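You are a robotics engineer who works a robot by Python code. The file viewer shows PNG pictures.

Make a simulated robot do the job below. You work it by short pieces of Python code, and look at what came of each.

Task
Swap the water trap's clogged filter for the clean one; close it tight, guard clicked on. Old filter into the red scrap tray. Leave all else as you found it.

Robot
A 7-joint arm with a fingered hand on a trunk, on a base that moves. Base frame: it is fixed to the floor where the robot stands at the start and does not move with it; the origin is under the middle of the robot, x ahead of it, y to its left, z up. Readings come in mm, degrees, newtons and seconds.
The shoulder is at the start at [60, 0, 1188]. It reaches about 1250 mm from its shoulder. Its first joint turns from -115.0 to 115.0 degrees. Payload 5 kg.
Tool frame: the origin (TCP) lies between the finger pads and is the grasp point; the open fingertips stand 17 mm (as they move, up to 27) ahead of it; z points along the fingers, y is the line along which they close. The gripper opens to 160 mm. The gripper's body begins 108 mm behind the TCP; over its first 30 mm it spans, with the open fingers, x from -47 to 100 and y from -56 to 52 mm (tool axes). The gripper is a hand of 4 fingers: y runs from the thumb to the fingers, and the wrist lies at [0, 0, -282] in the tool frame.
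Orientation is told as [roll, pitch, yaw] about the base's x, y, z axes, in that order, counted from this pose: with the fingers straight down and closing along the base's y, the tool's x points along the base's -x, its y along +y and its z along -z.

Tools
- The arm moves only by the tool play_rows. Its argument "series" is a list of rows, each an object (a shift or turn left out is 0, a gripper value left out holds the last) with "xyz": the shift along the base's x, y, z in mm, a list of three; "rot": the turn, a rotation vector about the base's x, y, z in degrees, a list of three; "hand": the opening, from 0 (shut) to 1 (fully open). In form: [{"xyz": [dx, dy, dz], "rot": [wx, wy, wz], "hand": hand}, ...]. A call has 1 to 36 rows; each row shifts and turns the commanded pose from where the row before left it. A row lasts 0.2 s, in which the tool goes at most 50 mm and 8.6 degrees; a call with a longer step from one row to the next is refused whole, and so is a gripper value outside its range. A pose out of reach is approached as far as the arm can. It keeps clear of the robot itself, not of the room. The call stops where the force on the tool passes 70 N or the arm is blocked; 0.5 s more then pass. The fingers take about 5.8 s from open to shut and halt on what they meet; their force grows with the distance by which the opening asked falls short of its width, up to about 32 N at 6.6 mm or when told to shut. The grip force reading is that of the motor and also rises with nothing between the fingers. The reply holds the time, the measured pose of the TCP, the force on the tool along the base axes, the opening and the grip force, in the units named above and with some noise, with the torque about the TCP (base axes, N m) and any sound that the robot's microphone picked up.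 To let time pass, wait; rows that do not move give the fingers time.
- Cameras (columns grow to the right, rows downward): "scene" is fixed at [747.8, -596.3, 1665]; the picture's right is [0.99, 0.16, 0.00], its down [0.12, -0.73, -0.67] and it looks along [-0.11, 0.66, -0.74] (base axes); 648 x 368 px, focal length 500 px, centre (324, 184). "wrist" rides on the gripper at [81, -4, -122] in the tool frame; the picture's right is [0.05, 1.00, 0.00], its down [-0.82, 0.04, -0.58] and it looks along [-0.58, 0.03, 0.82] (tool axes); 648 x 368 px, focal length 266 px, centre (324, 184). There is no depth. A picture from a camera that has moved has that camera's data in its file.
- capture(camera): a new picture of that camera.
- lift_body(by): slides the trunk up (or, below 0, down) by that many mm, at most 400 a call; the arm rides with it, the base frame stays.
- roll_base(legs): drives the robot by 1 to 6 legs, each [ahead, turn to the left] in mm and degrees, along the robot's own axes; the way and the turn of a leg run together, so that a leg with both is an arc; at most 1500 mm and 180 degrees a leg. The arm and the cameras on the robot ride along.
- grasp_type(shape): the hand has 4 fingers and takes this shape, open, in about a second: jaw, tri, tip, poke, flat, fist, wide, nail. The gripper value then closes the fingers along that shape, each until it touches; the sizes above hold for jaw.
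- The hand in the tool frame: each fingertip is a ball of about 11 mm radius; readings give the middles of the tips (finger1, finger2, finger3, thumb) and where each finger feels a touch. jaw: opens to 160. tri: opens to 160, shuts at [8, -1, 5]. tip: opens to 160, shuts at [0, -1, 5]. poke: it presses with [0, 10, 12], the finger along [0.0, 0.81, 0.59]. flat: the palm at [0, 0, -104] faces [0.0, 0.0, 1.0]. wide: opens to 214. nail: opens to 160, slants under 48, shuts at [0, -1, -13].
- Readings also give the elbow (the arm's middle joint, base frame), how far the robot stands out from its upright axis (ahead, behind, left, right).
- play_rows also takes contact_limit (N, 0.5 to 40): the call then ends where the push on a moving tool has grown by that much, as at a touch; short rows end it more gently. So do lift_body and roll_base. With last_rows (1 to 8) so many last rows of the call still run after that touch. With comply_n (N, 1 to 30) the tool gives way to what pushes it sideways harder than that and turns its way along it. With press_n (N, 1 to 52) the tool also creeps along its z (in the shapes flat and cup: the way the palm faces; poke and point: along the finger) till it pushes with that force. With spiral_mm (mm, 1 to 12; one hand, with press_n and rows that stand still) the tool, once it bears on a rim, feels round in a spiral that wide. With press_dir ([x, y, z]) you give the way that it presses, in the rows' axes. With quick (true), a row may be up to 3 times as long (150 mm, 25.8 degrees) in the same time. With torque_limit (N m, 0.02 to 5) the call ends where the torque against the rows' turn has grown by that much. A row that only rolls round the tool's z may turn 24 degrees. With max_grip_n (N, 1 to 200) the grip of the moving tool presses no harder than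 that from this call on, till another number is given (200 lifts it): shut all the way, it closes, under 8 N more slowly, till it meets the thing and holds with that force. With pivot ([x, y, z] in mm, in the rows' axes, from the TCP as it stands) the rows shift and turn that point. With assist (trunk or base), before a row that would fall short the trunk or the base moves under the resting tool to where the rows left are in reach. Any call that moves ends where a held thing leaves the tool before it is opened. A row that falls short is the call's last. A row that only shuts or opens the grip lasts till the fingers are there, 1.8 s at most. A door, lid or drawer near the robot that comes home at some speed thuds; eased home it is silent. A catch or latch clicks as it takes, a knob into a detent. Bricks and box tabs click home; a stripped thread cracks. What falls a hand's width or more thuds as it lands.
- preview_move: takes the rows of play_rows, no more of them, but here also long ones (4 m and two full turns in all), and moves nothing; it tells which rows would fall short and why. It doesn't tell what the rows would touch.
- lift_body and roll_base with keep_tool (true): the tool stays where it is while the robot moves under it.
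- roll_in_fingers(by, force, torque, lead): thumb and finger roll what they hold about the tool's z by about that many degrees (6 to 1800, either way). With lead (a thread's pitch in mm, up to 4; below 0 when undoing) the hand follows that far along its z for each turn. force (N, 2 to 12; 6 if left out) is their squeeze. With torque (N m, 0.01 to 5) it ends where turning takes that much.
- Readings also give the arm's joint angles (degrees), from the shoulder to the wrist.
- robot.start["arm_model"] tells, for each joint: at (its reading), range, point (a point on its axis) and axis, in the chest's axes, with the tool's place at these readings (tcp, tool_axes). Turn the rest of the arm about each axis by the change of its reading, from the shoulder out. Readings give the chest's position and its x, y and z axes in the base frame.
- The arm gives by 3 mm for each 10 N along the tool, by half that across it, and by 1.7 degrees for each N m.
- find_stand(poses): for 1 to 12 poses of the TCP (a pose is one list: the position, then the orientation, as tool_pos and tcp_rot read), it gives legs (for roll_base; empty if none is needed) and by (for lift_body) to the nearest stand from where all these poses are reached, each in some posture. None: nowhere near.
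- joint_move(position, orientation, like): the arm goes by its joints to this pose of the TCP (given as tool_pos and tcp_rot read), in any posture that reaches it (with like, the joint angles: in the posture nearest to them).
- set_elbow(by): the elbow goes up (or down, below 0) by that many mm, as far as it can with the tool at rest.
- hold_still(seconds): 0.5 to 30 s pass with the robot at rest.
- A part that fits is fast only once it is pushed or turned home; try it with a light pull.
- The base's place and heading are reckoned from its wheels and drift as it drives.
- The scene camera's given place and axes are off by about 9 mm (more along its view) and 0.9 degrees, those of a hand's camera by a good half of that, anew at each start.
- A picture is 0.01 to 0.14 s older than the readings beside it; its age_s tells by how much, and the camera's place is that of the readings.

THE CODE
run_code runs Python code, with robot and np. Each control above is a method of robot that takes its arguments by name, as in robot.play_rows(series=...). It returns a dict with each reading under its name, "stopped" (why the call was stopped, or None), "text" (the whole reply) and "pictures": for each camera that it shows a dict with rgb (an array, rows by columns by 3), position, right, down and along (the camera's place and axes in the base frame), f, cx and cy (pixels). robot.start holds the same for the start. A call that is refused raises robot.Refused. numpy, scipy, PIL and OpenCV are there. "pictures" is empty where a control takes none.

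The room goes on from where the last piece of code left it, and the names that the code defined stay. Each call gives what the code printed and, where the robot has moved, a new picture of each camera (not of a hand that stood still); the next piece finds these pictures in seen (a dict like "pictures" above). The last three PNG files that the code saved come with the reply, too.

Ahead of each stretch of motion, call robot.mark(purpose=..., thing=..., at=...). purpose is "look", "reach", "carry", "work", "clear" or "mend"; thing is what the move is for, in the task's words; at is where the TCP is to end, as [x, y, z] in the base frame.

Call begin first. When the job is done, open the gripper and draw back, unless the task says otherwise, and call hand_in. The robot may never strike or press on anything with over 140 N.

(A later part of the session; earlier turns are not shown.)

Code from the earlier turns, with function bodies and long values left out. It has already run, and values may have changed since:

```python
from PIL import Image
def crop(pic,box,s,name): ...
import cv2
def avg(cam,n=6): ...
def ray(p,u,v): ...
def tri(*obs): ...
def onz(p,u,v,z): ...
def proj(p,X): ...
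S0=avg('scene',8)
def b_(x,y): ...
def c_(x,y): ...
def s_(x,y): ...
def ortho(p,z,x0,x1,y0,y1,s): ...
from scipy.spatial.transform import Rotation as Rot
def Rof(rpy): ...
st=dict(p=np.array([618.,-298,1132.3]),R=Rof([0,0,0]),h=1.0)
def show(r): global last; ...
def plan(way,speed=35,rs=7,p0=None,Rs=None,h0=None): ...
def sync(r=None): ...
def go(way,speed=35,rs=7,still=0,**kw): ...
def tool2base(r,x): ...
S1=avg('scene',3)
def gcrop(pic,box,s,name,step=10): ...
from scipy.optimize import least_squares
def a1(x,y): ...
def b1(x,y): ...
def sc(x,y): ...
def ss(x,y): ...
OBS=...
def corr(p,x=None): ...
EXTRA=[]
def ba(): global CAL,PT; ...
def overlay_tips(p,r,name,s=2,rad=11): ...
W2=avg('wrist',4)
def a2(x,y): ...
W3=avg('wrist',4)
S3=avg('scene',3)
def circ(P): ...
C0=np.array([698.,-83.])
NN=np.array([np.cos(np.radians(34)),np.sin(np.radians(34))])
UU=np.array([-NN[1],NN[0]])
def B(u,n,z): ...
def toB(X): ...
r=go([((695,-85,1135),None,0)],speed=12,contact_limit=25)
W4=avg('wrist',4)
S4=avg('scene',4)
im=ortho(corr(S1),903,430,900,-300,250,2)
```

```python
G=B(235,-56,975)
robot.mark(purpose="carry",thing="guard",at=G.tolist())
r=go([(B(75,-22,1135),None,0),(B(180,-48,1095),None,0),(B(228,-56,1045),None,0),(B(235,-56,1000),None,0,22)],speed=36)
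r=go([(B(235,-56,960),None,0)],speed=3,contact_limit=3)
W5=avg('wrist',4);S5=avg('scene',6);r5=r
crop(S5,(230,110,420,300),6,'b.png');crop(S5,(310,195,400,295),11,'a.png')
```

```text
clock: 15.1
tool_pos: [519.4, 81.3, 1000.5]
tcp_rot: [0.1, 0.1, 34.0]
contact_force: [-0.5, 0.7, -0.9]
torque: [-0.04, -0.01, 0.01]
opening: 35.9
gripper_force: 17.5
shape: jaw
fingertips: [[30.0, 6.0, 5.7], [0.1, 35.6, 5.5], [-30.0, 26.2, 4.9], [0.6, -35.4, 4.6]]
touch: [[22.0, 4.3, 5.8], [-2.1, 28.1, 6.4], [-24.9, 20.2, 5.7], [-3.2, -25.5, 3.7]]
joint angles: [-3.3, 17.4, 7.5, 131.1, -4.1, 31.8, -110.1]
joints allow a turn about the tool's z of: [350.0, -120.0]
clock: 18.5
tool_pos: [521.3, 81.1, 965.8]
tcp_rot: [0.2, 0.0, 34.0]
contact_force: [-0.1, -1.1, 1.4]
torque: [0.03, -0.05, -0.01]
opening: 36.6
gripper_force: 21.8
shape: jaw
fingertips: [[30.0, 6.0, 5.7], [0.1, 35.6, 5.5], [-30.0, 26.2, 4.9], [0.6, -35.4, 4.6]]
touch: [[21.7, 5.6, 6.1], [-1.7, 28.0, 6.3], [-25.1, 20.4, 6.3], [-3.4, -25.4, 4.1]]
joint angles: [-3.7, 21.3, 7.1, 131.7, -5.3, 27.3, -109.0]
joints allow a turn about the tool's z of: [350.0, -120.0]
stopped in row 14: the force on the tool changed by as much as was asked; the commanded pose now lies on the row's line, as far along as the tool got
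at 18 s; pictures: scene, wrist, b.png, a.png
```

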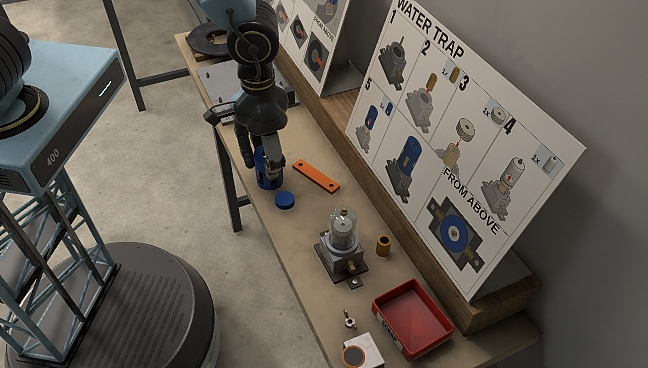

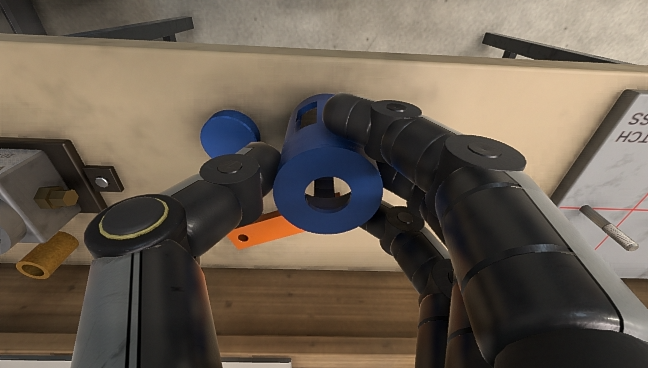

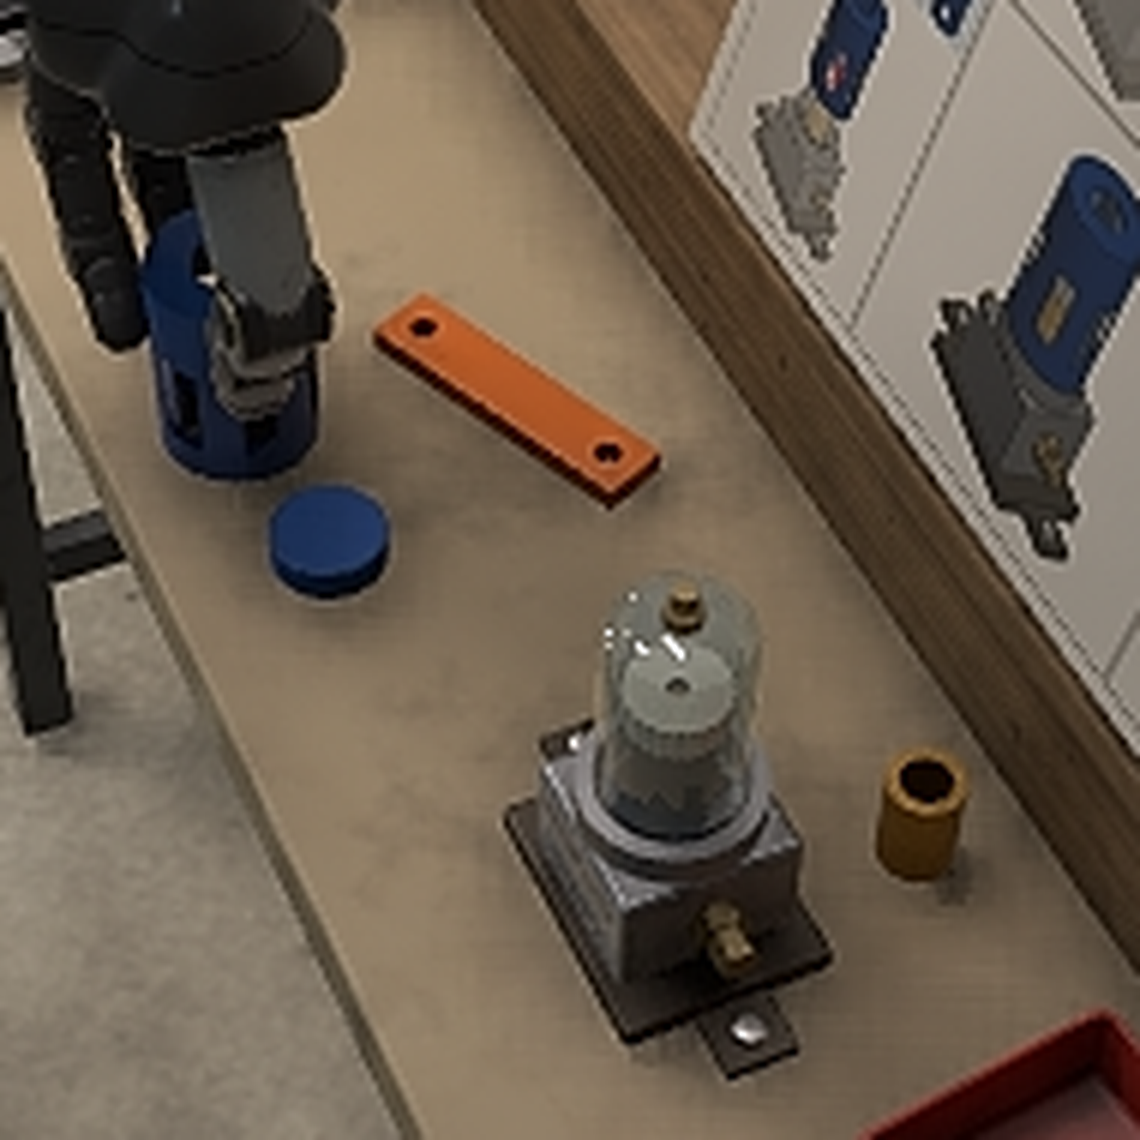

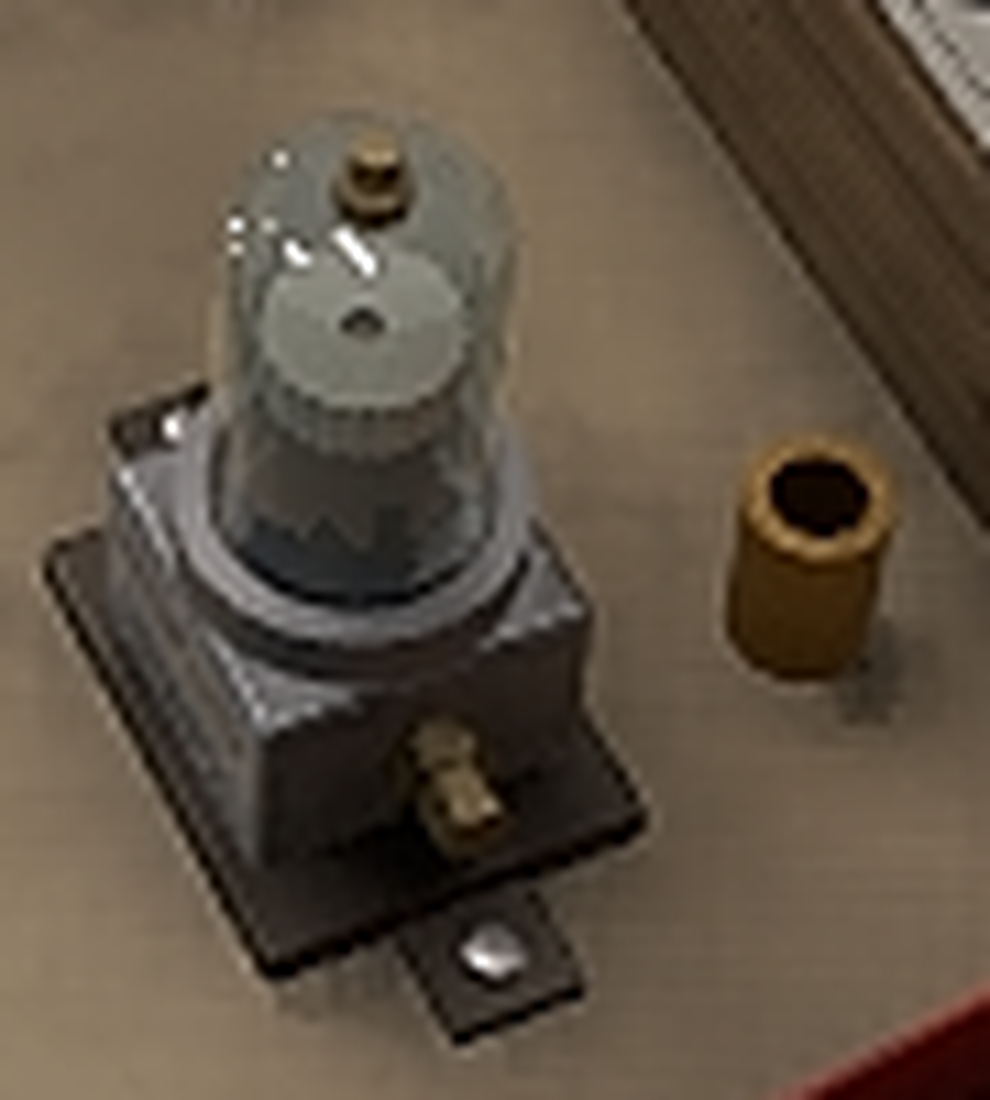

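```python
GP=np.array([520.3,81.0,966.0])
robot.mark(purpose="clear",thing="guard",at=[520,81,1030])
st['p']=GP.copy();st['R']=Rof([0,0,34])
r=robot.play_rows(series=[dict(hand=0.48)]);show(r);st['h']=0.48
W6=avg('wrist',4);r6=r
r=go([((520.3,81,1030),None,0.48)],speed=25)
W7=avg('wrist',4);S7=avg('scene',4);r7=r
crop(W5,(0,110,160,300),6,'a.png');crop(W7,(0,60,400,300),3,'b.png');crop(W4,(100,0,540,140),3,'c.png')
```

```text
clock: 20.4
tool_pos: [521.1, 81.2, 965.6]
tcp_rot: [0.1, 0.1, 34.0]
contact_force: [-0.2, -0.2, 0.0]
mean force: [-0.02, -0.22, 0.38]
torque: [-0.02, -0.03, 0.0]
opening: 78.8
gripper_force: 0.0
shape: jaw
fingertips: [[29.3, 49.5, 6.2], [0.2, 52.8, 5.4], [-29.8, 48.9, 5.4], [-0.3, -51.4, 4.0]]
joint angles: [-3.7, 21.4, 7.0, 131.7, -5.4, 27.3, -109.0]
joints allow a turn about the tool's z of: [350.0, -120.0]
clock: 21.8
tool_pos: [522.1, 81.3, 1028.7]
tcp_rot: [0.1, 0.0, 34.0]
contact_force: [-0.2, 0.2, -0.1]
torque: [-0.02, 0.0, -0.01]
opening: 77.0
gripper_force: 0.1
shape: jaw
fingertips: [[29.3, 49.5, 6.2], [-0.4, 48.9, 6.3], [-29.8, 48.9, 5.4], [0.0, -51.4, 4.0]]
joint angles: [-2.0, 14.5, 8.7, 130.1, -3.6, 35.7, -110.7]
joints allow a turn about the tool's z of: [350.0, -120.0]
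at 22 s; pictures: scene, wrist, a.png, b.png, c.png
```

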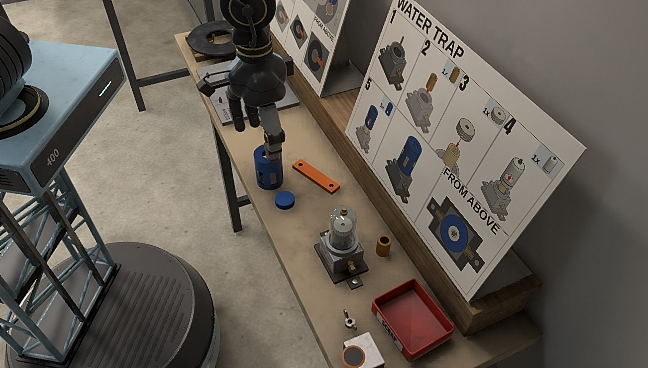

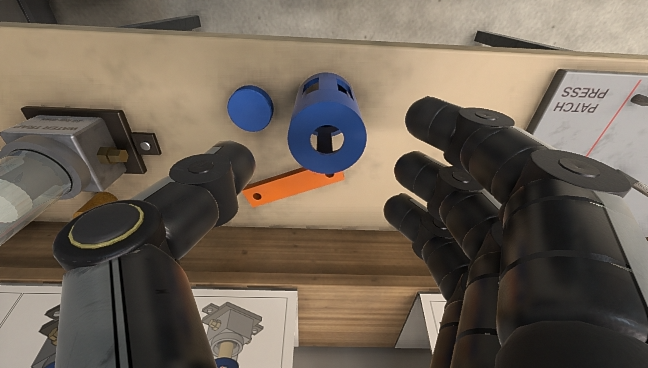

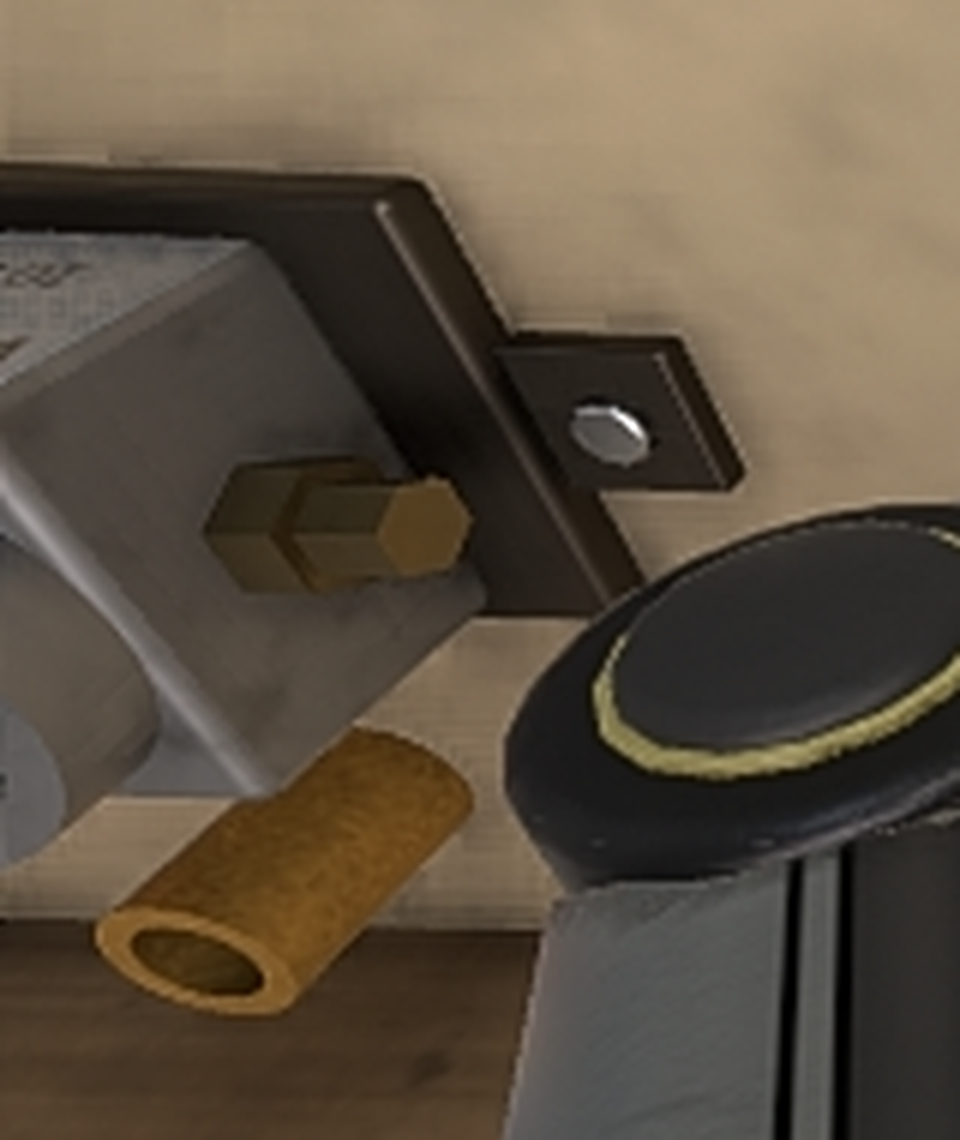

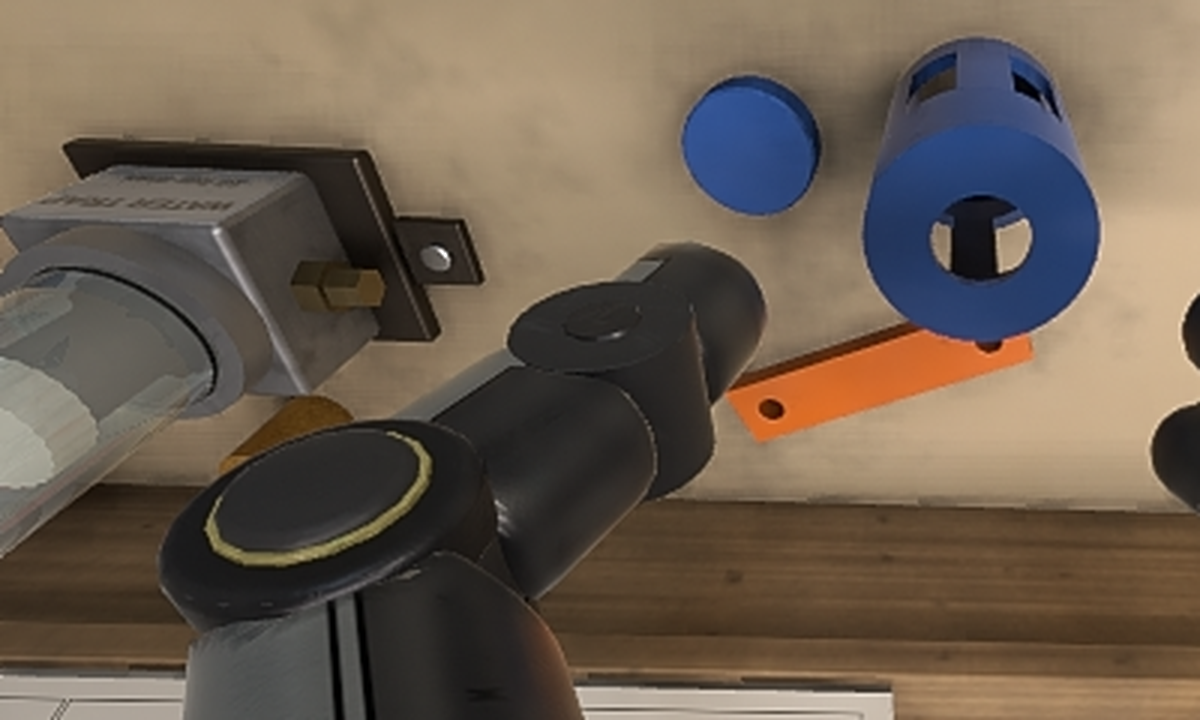

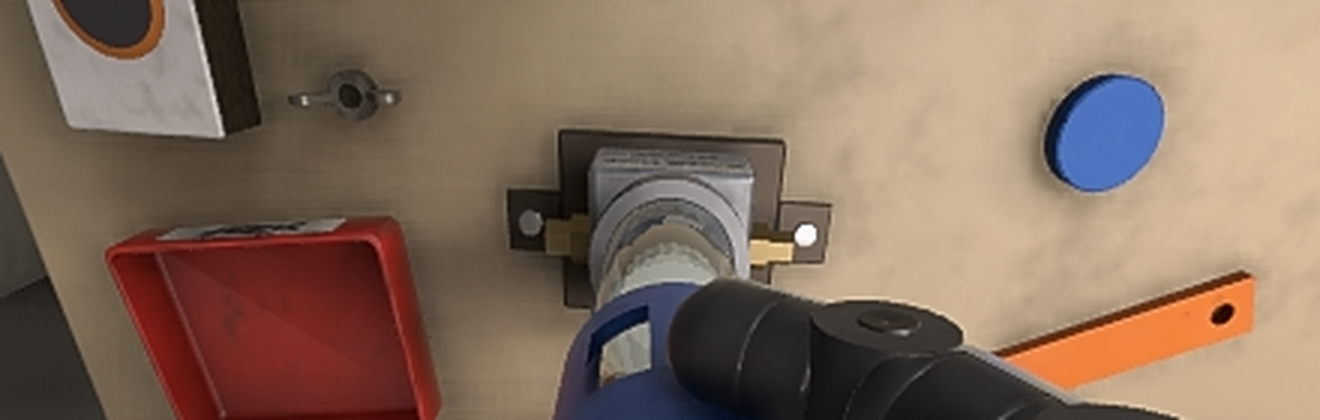

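```python
def a5(x,y):return (W5,x/6,110+y/6)
def a7(x,y):return (W7,x/3,60+y/3)
def a4(x,y):return (W4,100+x/3,y/3)
def s5(x,y):return (S0,310+x/11,195+y/11)
def s5b(x,y):return (S0,230+x/6,110+y/6)
OBS['boltL']+=[a5(608,434),a7(435,258),a4(805,235)]
OBS['boltR']+=[a4(530,222)]
OBS['plL']+=[a5(382,206),a7(354,163),a4(785,142)]
OBS['plR']+=[a7(63,148),a4(560,131)]
OBS['ohole']+=[a7(771,409),(W5,243.6,237.8)]
OBS['ohole2']=[(W2,570.3,141),s5b(423,328),a4(1222,314)]
OBS['blue']+=[a7(749,149),a4(1109,134)]
OBS['wing']+=[a4(349,96)];OBS['wA']+=[a4(226,137)];OBS['wC']+=[a4(68,126)]
OBS['ftop']=[s5(817,498),a5(198,961)]
OBS['nut']=[s5(363,325),s5(363,325)]
OBS['g2']=[a7(982,240),a7(982,240)]
def ba():
    global CAL,PT
    names=list(OBS);X0=np.concatenate([PT[n] if n in PT else tri(*OBS[n])[0] for n in names])
    def f(x):
        res=[x[:3]/6,x[3:6]/0.6,x[6:9]/3,x[9:12]/0.35]
        pts={n:x[12+3*i:15+3*i] for i,n in enumerate(names)}
        cache={}
        for n in names:
            for p,u,v in OBS[n]:
                if id(p) not in cache: cache[id(p)]=corr(p,x)
                res.append((proj(cache[id(p)],pts[n])-[u,v])/0.45)
        for e in EXTRA: res.append(np.atleast_1d(e(x,pts)))
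        return np.concatenate(res)
    s=least_squares(f,np.r_[CAL,X0],loss='soft_l1')
    CAL=s.x[:12];C=np.sqrt(np.diag(np.linalg.pinv(s.jac.T@s.jac)))
    PT={n:s.x[12+3*i:15+3*i] for i,n in enumerate(names)}
    print('rms',np.sqrt(np.mean(s.fun**2)),CAL.round(2),C[:12].round(2))
    for i,n in enumerate(names):print(n,PT[n].round(1),C[12+3*i:15+3*i].round(1),toB(PT[n])[:2],'maxres',max(np.abs(proj(corr(p),PT[n])-[u,v]).max() for p,u,v in OBS[n]).round(1))
PT['nut']=np.array([698,-83,1005.]);PT['g2']=np.array([524,85,977.])
EXTRA=[lambda x,P:(P['gtop'][:2]-[698.2,-83])/1.0,
 lambda x,P:(P['gtop'][:2]-P['nip'][:2])/0.2, lambda x,P:(P['nut'][:2]-P['nip'][:2])/0.2,
 lambda x,P:((P['boltL']+P['boltR'])[:2]/2-P['nip'][:2])/0.3,
 lambda x,P:np.array([P['boltL'][2]-P['boltR'][2],P['plL'][2]-P['plR'][2],P['ohole'][2]-P['ohole2'][2],P['wA'][2]-P['wB'][2],P['wA'][2]-P['wC'][2],P['wA'][2]-P['wD'][2]])/0.4,
 lambda x,P:(P['gtop'][2]-P['g2'][2]-61)/1.5]
ba()
```

```text
rms 1.0296570809036782 [-1.87 -1.63 -5.6   0.36  0.21 -0.23 -3.66  1.96  3.3  -0.    0.1   0.66] [3.61 3.81 3.95 0.2  0.21 0.21 0.98 2.47 3.5  0.11 0.09 0.07]
boltR [ 731.1 -132.2  906.9] [1.1 0.8 4.3] [-59.3  -0.1] maxres 0.6
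wing [ 731.1 -210.   910. ] [1.3 0.8 4.4] [-123.7  -43.6] maxres 1.0
wA [ 763.  -235.   935.1] [1.4 0.9 4.3] [-162.4  -31.1] maxres 0.9
wB [ 726.1 -258.9  935.3] [1.3 0.9 4.4] [-161.6  -75. ] maxres 0.5
wC [ 792.  -280.2  935.2] [1.4 1.  4.4] [-216.   -32.3] maxres 0.7
wD [ 755.2 -303.9  935.2] [1.4 1.  4.4] [-215.1  -76.1] maxres 0.4
plR [ 695.2 -140.3  907. ] [1.1 0.8 4.3] [-46.  -34.4] maxres 0.6
plL [646.5 -66.9 906.9] [1.  0.8 4.3] [ 42.1 -33.7] maxres 1.9
boltL [667.4 -37.2 906.7] [1.  0.8 4.3] [55.1  0.2] maxres 1.2
ohole [656.   84.2 909.3] [1.1 1.  4.3] [162.1  58.7] maxres 1.0
blue [569.6  30.  913.3] [1.  0.8 4.3] [165.5 -43.3] maxres 1.4
gtop [ 699.7  -84.6 1037.4] [1.1 0.8 4.2] [-2.3  0.5] maxres 0.8
nip [ 699.7  -84.7 1045.7] [1.1 0.8 4.2] [-2.3  0.5] maxres 0.8
pb [ 840.3  -65.1 1055.7] [1.7 1.1 4.4] [-64.8 128. ] maxres 0.4
pc [ 873.6 -113.5 1054.1] [1.8 1.  4.4] [-123.5  128.5] maxres 1.4
pcorner [ 906.6 -190.9  989. ] [1.9 1.6 4.6] [-206.1  112.6] maxres 0.7
ohole2 [583.1 132.7 909.4] [1.  1.3 4.3] [243.1  25.4] maxres 0.5
ftop [773.5 -54.5 934.1] [1.4 1.  4.3] [-18.6  78.6] maxres 0.1
nut [ 699.7  -84.7 1003.3] [1.1 0.8 4.3] [-2.3  0.5] maxres 0.1
g2 [527.1  85.  976.4] [1.2 0.9 4.5] [234.8 -47.8] maxres 0.0
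at 22 s; pictures: none, as the robot has not moved
```

```python
def proj(p,X):
    d=np.array(X,float)-p['position'];z=d@p['along']
    a=(d@p['right'])/z;b=(d@p['down'])/z;k=p.get('fs',1)*(1+p.get('k1',0)*(a*a+b*b))
    return np.stack([p['cx']+p['f']*a*k,p['cy']+p['f']*b*k],-1)
def ray(p,u,v):
    a0=(u-p['cx'])/p['f']/p.get('fs',1);b0=(v-p['cy'])/p['f']/p.get('fs',1);a,b=a0,b0
    for i in range(10):
        k=1+p.get('k1',0)*(a*a+b*b);a,b=a0/k,b0/k
    d=p['along']+p['right']*a+p['down']*b
    return np.array(p['position'],float),d/np.linalg.norm(d)
def corr(p,x=None,dv=None):
    x=CAL if x is None else x
    sc_=p['f']>400
    d=np.array(x[:6] if sc_ else x[6:12])
    if dv is not None: d=d+dv
    M=np.stack([p['right'],p['down'],p['along']],1)
    U,_,Vt=np.linalg.svd(M);M=U@Vt
    M2=M@Rot.from_rotvec(d[3:],degrees=True).as_matrix()
    q=dict(p);q['position']=p['position']+M@d[:3];q['right'],q['down'],q['along']=M2.T
    q['k1']=x[12] if sc_ else x[13];q['fs']=1+(x[14] if sc_ else x[15])
    return q
CAL=np.r_[CAL[:12],0,0,0,0]
def ba(pr=True):
    global CAL,PT
    names=list(OBS);X0=np.concatenate([PT[n] if n in PT else tri(*OBS[n])[0] for n in names])
    views={id(p):p for n in names for p,_,_ in OBS[n]};wv=[k for k in views if views[k]['f']<400]
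    o=16+3*len(names)
    def f(x):
        res=[x[:3]/6,x[3:6]/0.6,x[6:9]/3,x[9:12]/0.35,x[12:14]/0.05,x[14:16]/0.01]
        pts={n:x[16+3*i:19+3*i] for i,n in enumerate(names)}
        cache={k:corr(p,x,x[o+6*wv.index(k):o+6*wv.index(k)+6] if k in wv else None) for k,p in views.items()}
        res.append((x[o:].reshape(-1,6)/[.4,.4,.4,.05,.05,.05]).ravel())
        for n in names:
            for p,u,v in OBS[n]: res.append((proj(cache[id(p)],pts[n])-[u,v])/0.35)
        for e in EXTRA: res.append(np.atleast_1d(e(x,pts)))
        return np.concatenate(res)
    s=least_squares(f,np.r_[CAL,X0,np.zeros(6*len(wv))],loss='soft_l1',x_scale='jac')
    CAL=s.x[:16];C=np.sqrt(np.diag(np.linalg.pinv(s.jac.T@s.jac)))
    PT={n:s.x[16+3*i:19+3*i] for i,n in enumerate(names)}
    print('rms',np.sqrt(np.mean(s.fun**2)),CAL.round(3),C[:16].round(3))
    print(s.x[o:].reshape(-1,6).round(2))
    for i,n in enumerate(names):print(n,PT[n].round(1),C[16+3*i:19+3*i].round(1),toB(PT[n])[:2],'maxres',max(np.abs(proj(corr(p),PT[n])-[u,v]).max() for p,u,v in OBS[n]).round(1))
np.set_printoptions(suppress=True,linewidth=160)
ba()
```

```text
rms 0.7980084895211857 [-4.221 -2.048 -1.583  0.492  0.277 -0.702 -2.094  0.424  1.027 -0.605  0.122  0.365  0.008  0.    -0.005 -0.004] [3.14  3.289 5.426 0.18  0.195 0.214 1.002 1.994 2.624 0.176 0.112 0.108 0.035 0.002 0.007 0.005]
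[[-0.06 -0.26 -0.02  0.01 -0.01 -0.03]
 [-0.23 -0.11  1.42 -0.01  0.    0.  ]
 [ 0.06  1.25  0.12 -0.01 -0.   -0.04]
 [ 0.29  0.05 -0.48  0.01  0.03  0.02]
 [ 0.36 -0.1   0.18  0.    0.02  0.05]
 [-0.59 -0.   -0.55 -0.   -0.05  0.01]]
boltR [ 730.5 -130.8  910.6] [1.  1.1 3.3] [-57.8   0.2] maxres 1.3
wing [ 731.1 -208.4  913.2] [1.1 1.1 3.3] [-122.4  -42.7] maxres 2.6
wA [ 763.1 -233.4  938.1] [1.2 1.1 3.3] [-161.1  -30.2] maxres 1.9
wB [ 726.2 -257.   938.2] [1.2 1.1 3.3] [-160.   -73.9] maxres 1.3
wC [ 792.  -278.3  938.3] [1.3 1.2 3.3] [-214.5  -31.3] maxres 1.0
wD [ 755.4 -301.7  938. ] [1.3 1.2 3.3] [-213.4  -74.7] maxres 1.2
plR [ 695.  -138.9  909.6] [1.  1.  3.3] [-44.7 -33.7] maxres 1.7
plL [645.9 -66.2 909.8] [0.9 1.  3.2] [ 43.1 -33.8] maxres 2.2
boltL [666.4 -36.6 910.4] [0.9 1.  3.3] [56.2 -0.2] maxres 1.6
ohole [655.   84.8 912.7] [1.  1.1 3.4] [163.2  58.2] maxres 1.1
blue [568.4  31.  914.5] [0.9 1.  3.2] [167.  -43.7] maxres 1.2
gtop [ 698.6  -83.6 1039.7] [0.9 1.  3.2] [-0.8  0.2] maxres 2.6
nip [ 698.6  -83.6 1047.9] [0.9 1.  3.2] [-0.8  0.1] maxres 2.6
pb [ 838.4  -64.  1059.3] [1.4 1.3 3.4] [-62.8 127. ] maxres 0.7
pc [ 871.6 -111.9 1058.4] [1.4 1.3 3.4] [-121.1  127.8] maxres 1.0
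pcorner [ 905.1 -188.9  994.7] [1.7 1.5 3.7] [-203.6  112.5] maxres 0.3
ohole2 [581.5 133.  912.8] [1.1 1.4 3.4] [244.2  24.2] maxres 0.9
ftop [772.5 -54.1 939. ] [1.2 1.2 3.4] [-17.7  77.9] maxres 1.8
nut [ 698.6  -83.6 1005.9] [0.9 1.  3.3] [-0.8  0.2] maxres 0.1
g2 [524.9  85.8 978.7] [1.1 1.1 3.6] [236.7 -49.1] maxres 0.6
at 22 s; pictures: none, as the robot has not moved
```

```python
C0=np.array([698.6,-83.6])
robot.mark(purpose="reach",thing="bowl",at=[698.6,-83.6,1015])
r=robot.grasp_type(shape='tip');show(r);st['h']=1
r=go([(B(150,-35,1085),None,0.5),(B(30,-6,1092),None,0.5),(B(1,0,1078),None,0.5,20)],speed=36)
W8=avg('wrist',4);S8=avg('scene',4);r8=r
crop(W8,(200,40,460,280),4,'a.png')
```

```text
clock: 22.7
tool_pos: [522.1, 81.5, 1028.3]
tcp_rot: [0.1, 0.1, 34.0]
contact_force: [0.1, 0.4, 0.1]
torque: [0.01, 0.03, -0.04]
opening: 159.2
gripper_force: 0.2
shape: tip
fingertips: [[30.0, 119.2, -10.3], [-0.1, 88.9, 6.6], [-30.1, 118.3, -8.6], [-0.2, -89.6, 4.5]]
joint angles: [-2.0, 14.6, 8.7, 130.1, -3.6, 35.7, -110.7]
clock: 25.0
tool_pos: [698.6, -84.2, 1078.6]
tcp_rot: [0.2, 0.1, 34.0]
contact_force: [-0.1, -0.4, -0.5]
torque: [-0.03, -0.01, -0.02]
opening: 79.3
gripper_force: 0.1
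shape: tip
fingertips: [[30.8, 121.8, -11.6], [-0.2, 49.0, 6.8], [-30.1, 123.3, -14.1], [-0.4, -53.0, 3.6]]
joint angles: [11.8, 26.3, 5.4, 102.8, -3.0, 51.3, -129.1]
joints allow a turn about the tool's z of: [350.0, -90.0]
at 25 s; pictures: scene, wrist, a.png
```

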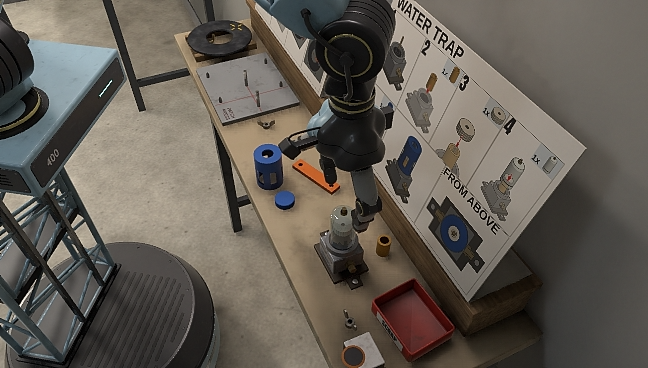

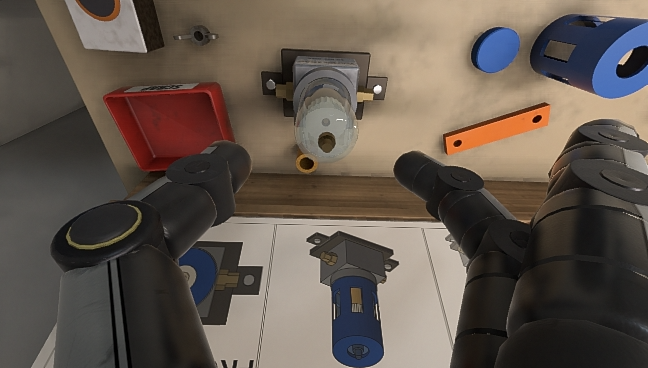

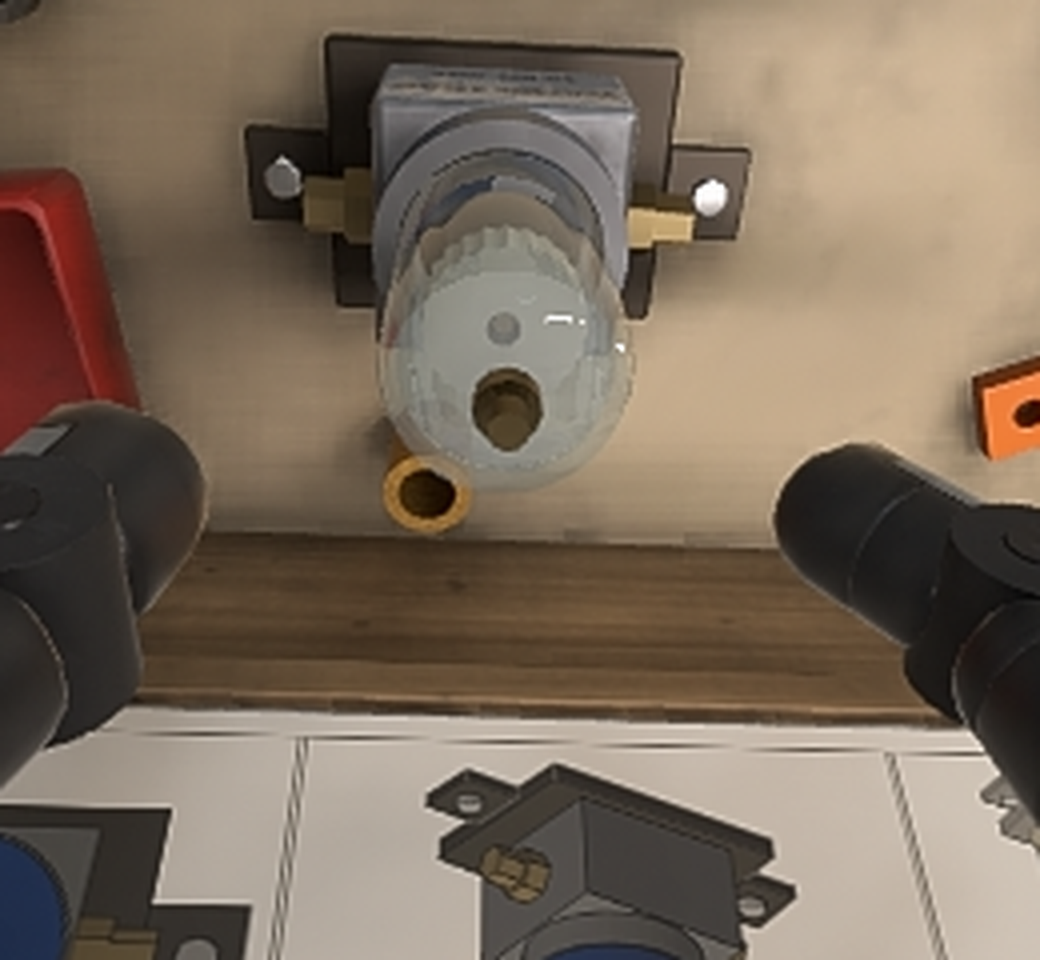

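```python
def a8(x,y):return (W8,200+x/4,40+y/4)
for n,xy in dict(boltR=(282,177),boltL=(710,196),plR=(327,39),plL=(680,56),nip=(508,433),nut=(504,328),ftop=(427,494)).items(): OBS[n].append(a8(*xy))
ba()
C0=PT['nip'][:2].copy()
r=go([(B(0.8,0,1015),None,0.36)],speed=16)
W9=avg('wrist',4);r9=r
crop(W9,(200,60,460,300),4,'a.png')
print(proj(corr(W9),PT['nip']),proj(corr(W9),PT['nut']))
```

```text
rms 0.8209204613939421 [-4.759 -1.878 -1.665  0.517  0.321 -0.777 -1.849  0.495  1.09  -0.627  0.137  0.337  0.012  0.    -0.006 -0.005] [3.122 3.242 5.487 0.177 0.193 0.208 0.953 1.984 2.635 0.165 0.11  0.103 0.035 0.002 0.007 0.005]
[[-0.11 -0.19 -0.01 -0.   -0.02 -0.02]
 [-0.37  0.03  1.5  -0.02 -0.01 -0.  ]
 [-0.07  1.47  0.2  -0.01 -0.01 -0.04]
 [ 0.17  0.16 -0.4  -0.    0.02  0.02]
 [ 0.57 -1.23 -0.08  0.04  0.03  0.02]
 [ 0.33 -0.06  0.18 -0.    0.02  0.04]
 [-0.54  0.05 -0.64 -0.   -0.05 -0.01]]
boltR [ 730.7 -130.6  910.7] [1.  1.  3.3] [-57.    0.4] maxres 1.5
wing [ 731.4 -208.1  913.2] [1.2 1.  3.3] [-121.6  -42.4] maxres 2.9
wA [ 763.4 -233.2  938.1] [1.2 1.1 3.3] [-160.2  -29.9] maxres 2.2
wB [ 726.5 -256.7  938.2] [1.2 1.  3.3] [-159.1  -73.6] maxres 1.5
wC [ 792.4 -278.   938.3] [1.3 1.2 3.3] [-213.6  -30.9] maxres 0.9
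wD [ 755.8 -301.4  938. ] [1.3 1.2 3.3] [-212.6  -74.4] maxres 1.2
plR [ 695.4 -138.6  909.6] [1.  0.9 3.3] [-43.8 -33.4] maxres 2.1
plL [646.1 -65.9 909.8] [1.  0.9 3.3] [ 44.  -33.6] maxres 2.2
boltL [666.7 -36.2 910.5] [1.  0.9 3.3] [57.1 -0. ] maxres 1.7
ohole [655.2  85.3 912.7] [1.1 1.  3.4] [164.3  58.4] maxres 1.1
blue [568.5  31.4 914.4] [1.  0.9 3.3] [168.  -43.5] maxres 1.4
gtop [ 698.7  -83.3 1039.9] [1.  0.9 3.2] [0.2 0.3] maxres 3.0
nip [ 698.7  -83.3 1048.1] [1.  0.9 3.2] [0.2 0.3] maxres 3.0
pb [ 838.6  -63.6 1059.5] [1.4 1.2 3.4] [-61.7 127.2] maxres 0.5
pc [ 871.8 -111.6 1058.7] [1.5 1.2 3.4] [-120.1  128. ] maxres 0.9
pcorner [ 905.4 -188.5  994.9] [1.7 1.4 3.7] [-202.6  112.8] maxres 0.3
ohole2 [581.6 133.4 912.7] [1.1 1.3 3.4] [245.3  24.3] maxres 0.9
ftop [773.  -53.6 939.1] [1.2 1.  3.4] [-16.8  78.5] maxres 1.8
nut [ 698.7  -83.3 1005.7] [1.  0.9 3.3] [0.2 0.3] maxres 1.7
g2 [524.9  86.1 978.9] [1.2 1.1 3.6] [237.8 -49.1] maxres 0.6
clock: 26.6
tool_pos: [699.3, -84.0, 1014.7]
tcp_rot: [0.1, 0.1, 34.0]
contact_force: [-0.4, 0.4, -0.2]
torque: [0.02, -0.03, 0.01]
opening: 57.1
gripper_force: 0.1
shape: tip
fingertips: [[29.6, 118.4, -9.2], [-0.4, 39.1, 5.3], [-30.1, 123.3, -14.1], [0.1, -41.7, 3.7]]
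joint angles: [10.8, 30.7, 4.2, 104.9, -2.9, 44.6, -129.1]
joints allow a turn about the tool's z of: [350.0, -90.0]
[329.76349961 212.76413873] [327.87001259 163.21541903]
at 27 s; pictures: scene, wrist, a.png
```

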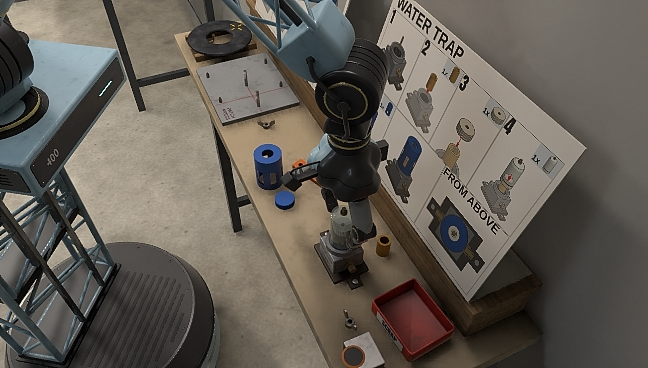

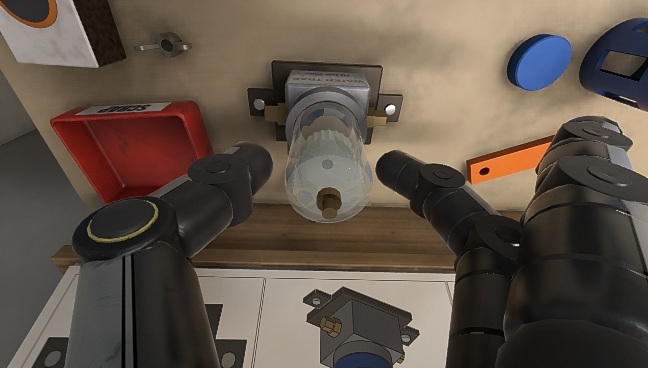

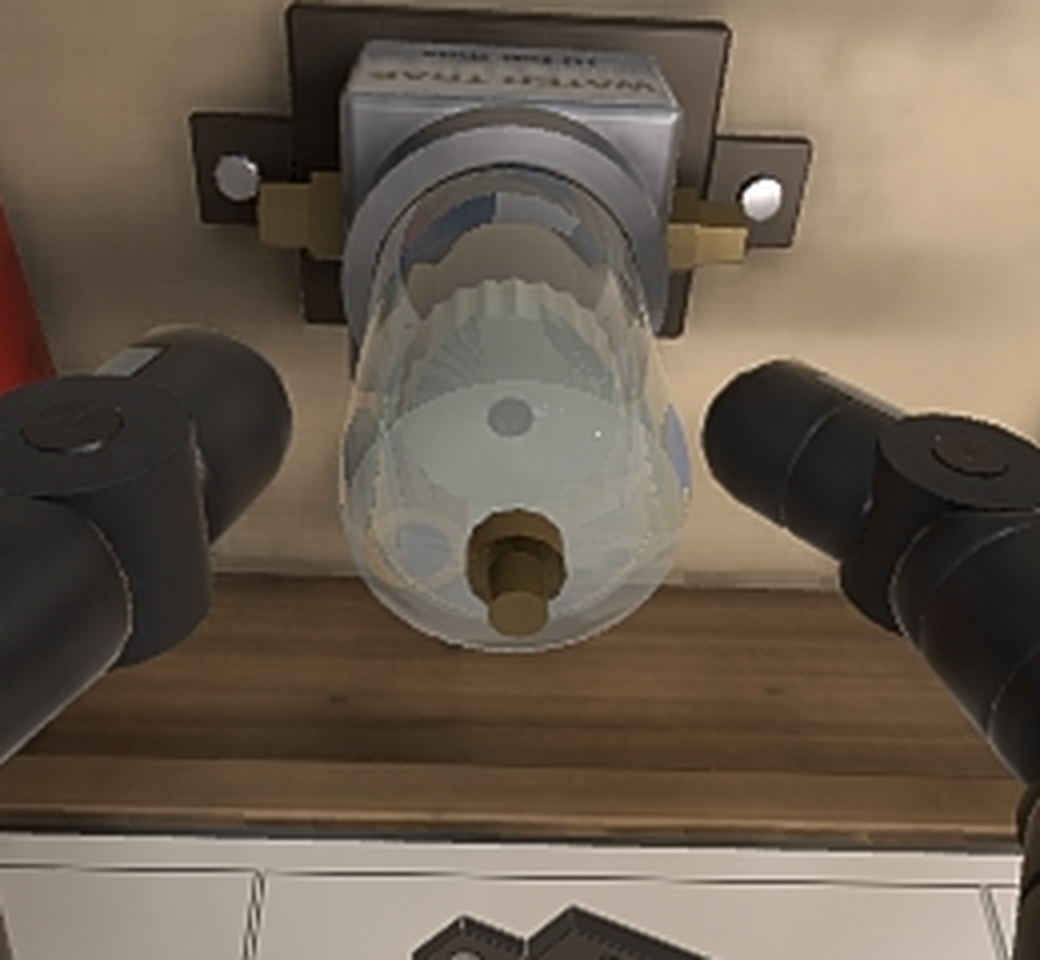

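```python
robot.mark(purpose="work",thing="bowl",at=B(0.8,0,1015).tolist())
r=robot.play_rows(series=[dict(hand=0)],max_grip_n=30);show(r);st['h']=0
W10=avg('wrist',3);r10=r
r=robot.play_rows(series=[dict(rot=[0,0,2])]*10,torque_limit=0.3);show(r)
W11=avg('wrist',3)
crop(W10,(200,60,460,300),4,'a.png');crop(W11,(200,60,460,300),4,'b.png')
```

```text
clock: 28.3
tool_pos: [699.5, -85.4, 1014.9]
tcp_rot: [0.2, 0.1, 34.2]
contact_force: [-2.5, -0.1, -1.2]
mean force: [-0.64, -0.05, 0.13]
torque: [0.05, 0.08, 0.03]
opening: 39.5
gripper_force: 30.0
shape: tip
fingertips: [[30.2, 107.2, -2.2], [-0.4, 30.7, 5.4], [-30.0, 107.9, -1.7], [-0.7, -31.2, 4.3]]
touch: [-, [-2.0, 23.9, 5.9], -, [-1.9, -22.0, 3.9]]
joint angles: [10.8, 30.8, 4.2, 105.0, -2.9, 44.6, -129.2]
joints allow a turn about the tool's z of: [350.0, -90.0]
clock: 29.4
tool_pos: [699.5, -85.5, 1014.8]
tcp_rot: [0.3, -0.3, 36.9]
contact_force: [-0.8, -1.7, 0.7]
torque: [-0.01, 0.05, 0.06]
opening: 39.7
gripper_force: 30.1
shape: tip
fingertips: [[29.5, 93.6, 4.1], [-0.3, 29.9, 6.2], [-30.0, 93.9, 5.3], [-0.7, -31.2, 4.3]]
touch: [-, [-1.7, 23.5, 5.6], -, [-2.0, -21.9, 3.8]]
joint angles: [11.7, 30.7, 5.2, 105.2, -3.2, 44.2, -131.8]
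joints allow a turn about the tool's z of: [360.0, -90.0]
stopped in row 4: the torque grew by the amount asked; the commanded pose is now the measured one
at 29 s; pictures: scene, wrist, a.png, b.png
```

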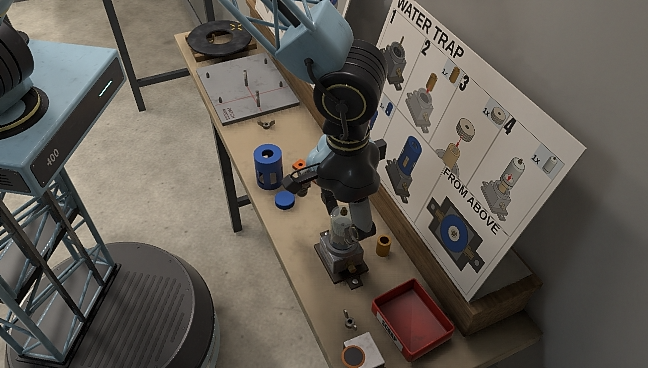

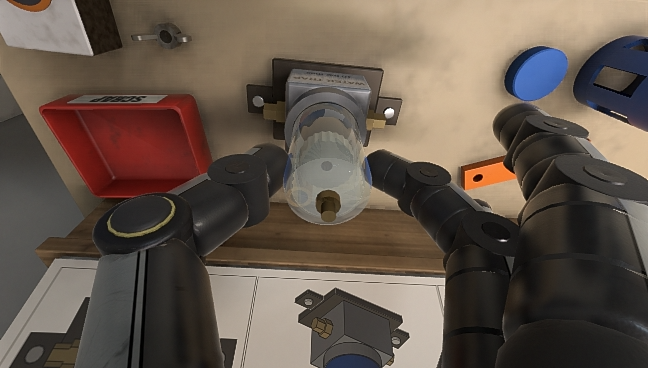

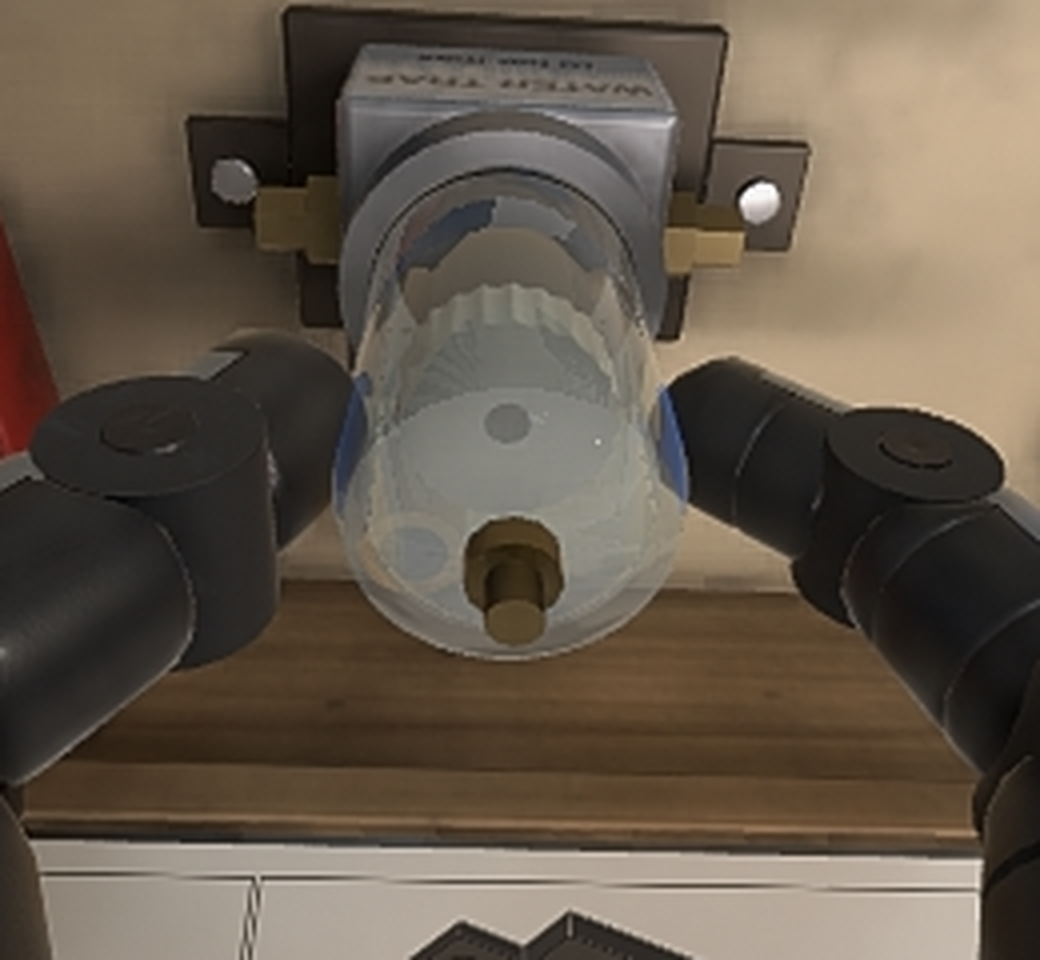

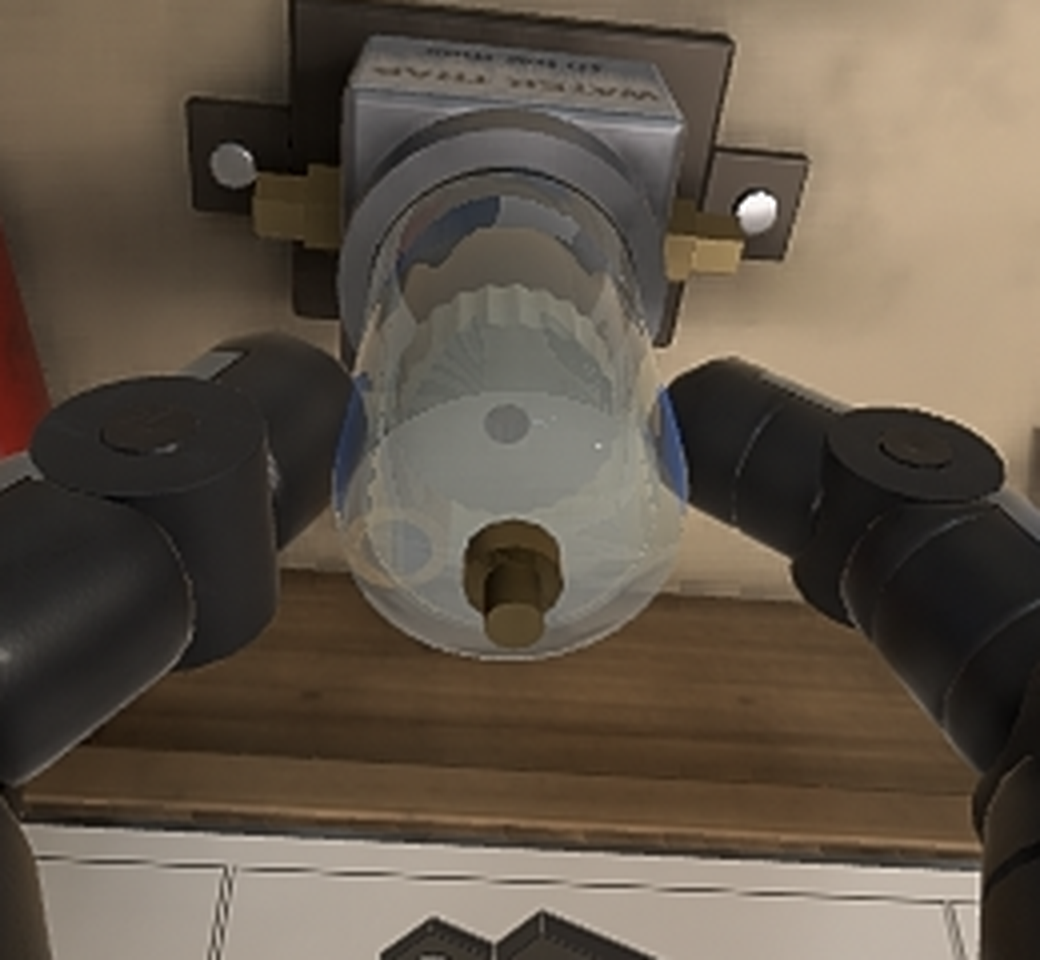

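```python
r=robot.play_rows(series=[dict(rot=[0,0,2.5],xyz=[0,0,0.015])]*10,torque_limit=0.7);show(r)
W12=avg('wrist',3)
crop(W12,(200,60,460,300),4,'b.png')
```

```text
clock: 32.3
tool_pos: [698.1, -84.3, 1013.9]
tcp_rot: [0.2, -0.3, 61.6]
contact_force: [4.6, -1.1, 0.3]
torque: [0.04, 0.04, -0.11]
opening: 39.8
gripper_force: 30.3
shape: tip
fingertips: [[29.5, 93.6, 4.1], [-0.3, 29.9, 6.2], [-30.0, 93.9, 5.3], [-0.7, -31.2, 4.3]]
touch: [-, [-1.8, 22.8, 6.4], -, [-1.5, -22.2, 4.0]]
joint angles: [16.7, 31.2, 11.7, 105.0, -8.1, 44.7, -152.6]
joints allow a turn about the tool's z of: [360.0, -60.0]
at 32 s; pictures: scene, wrist, b.png
```

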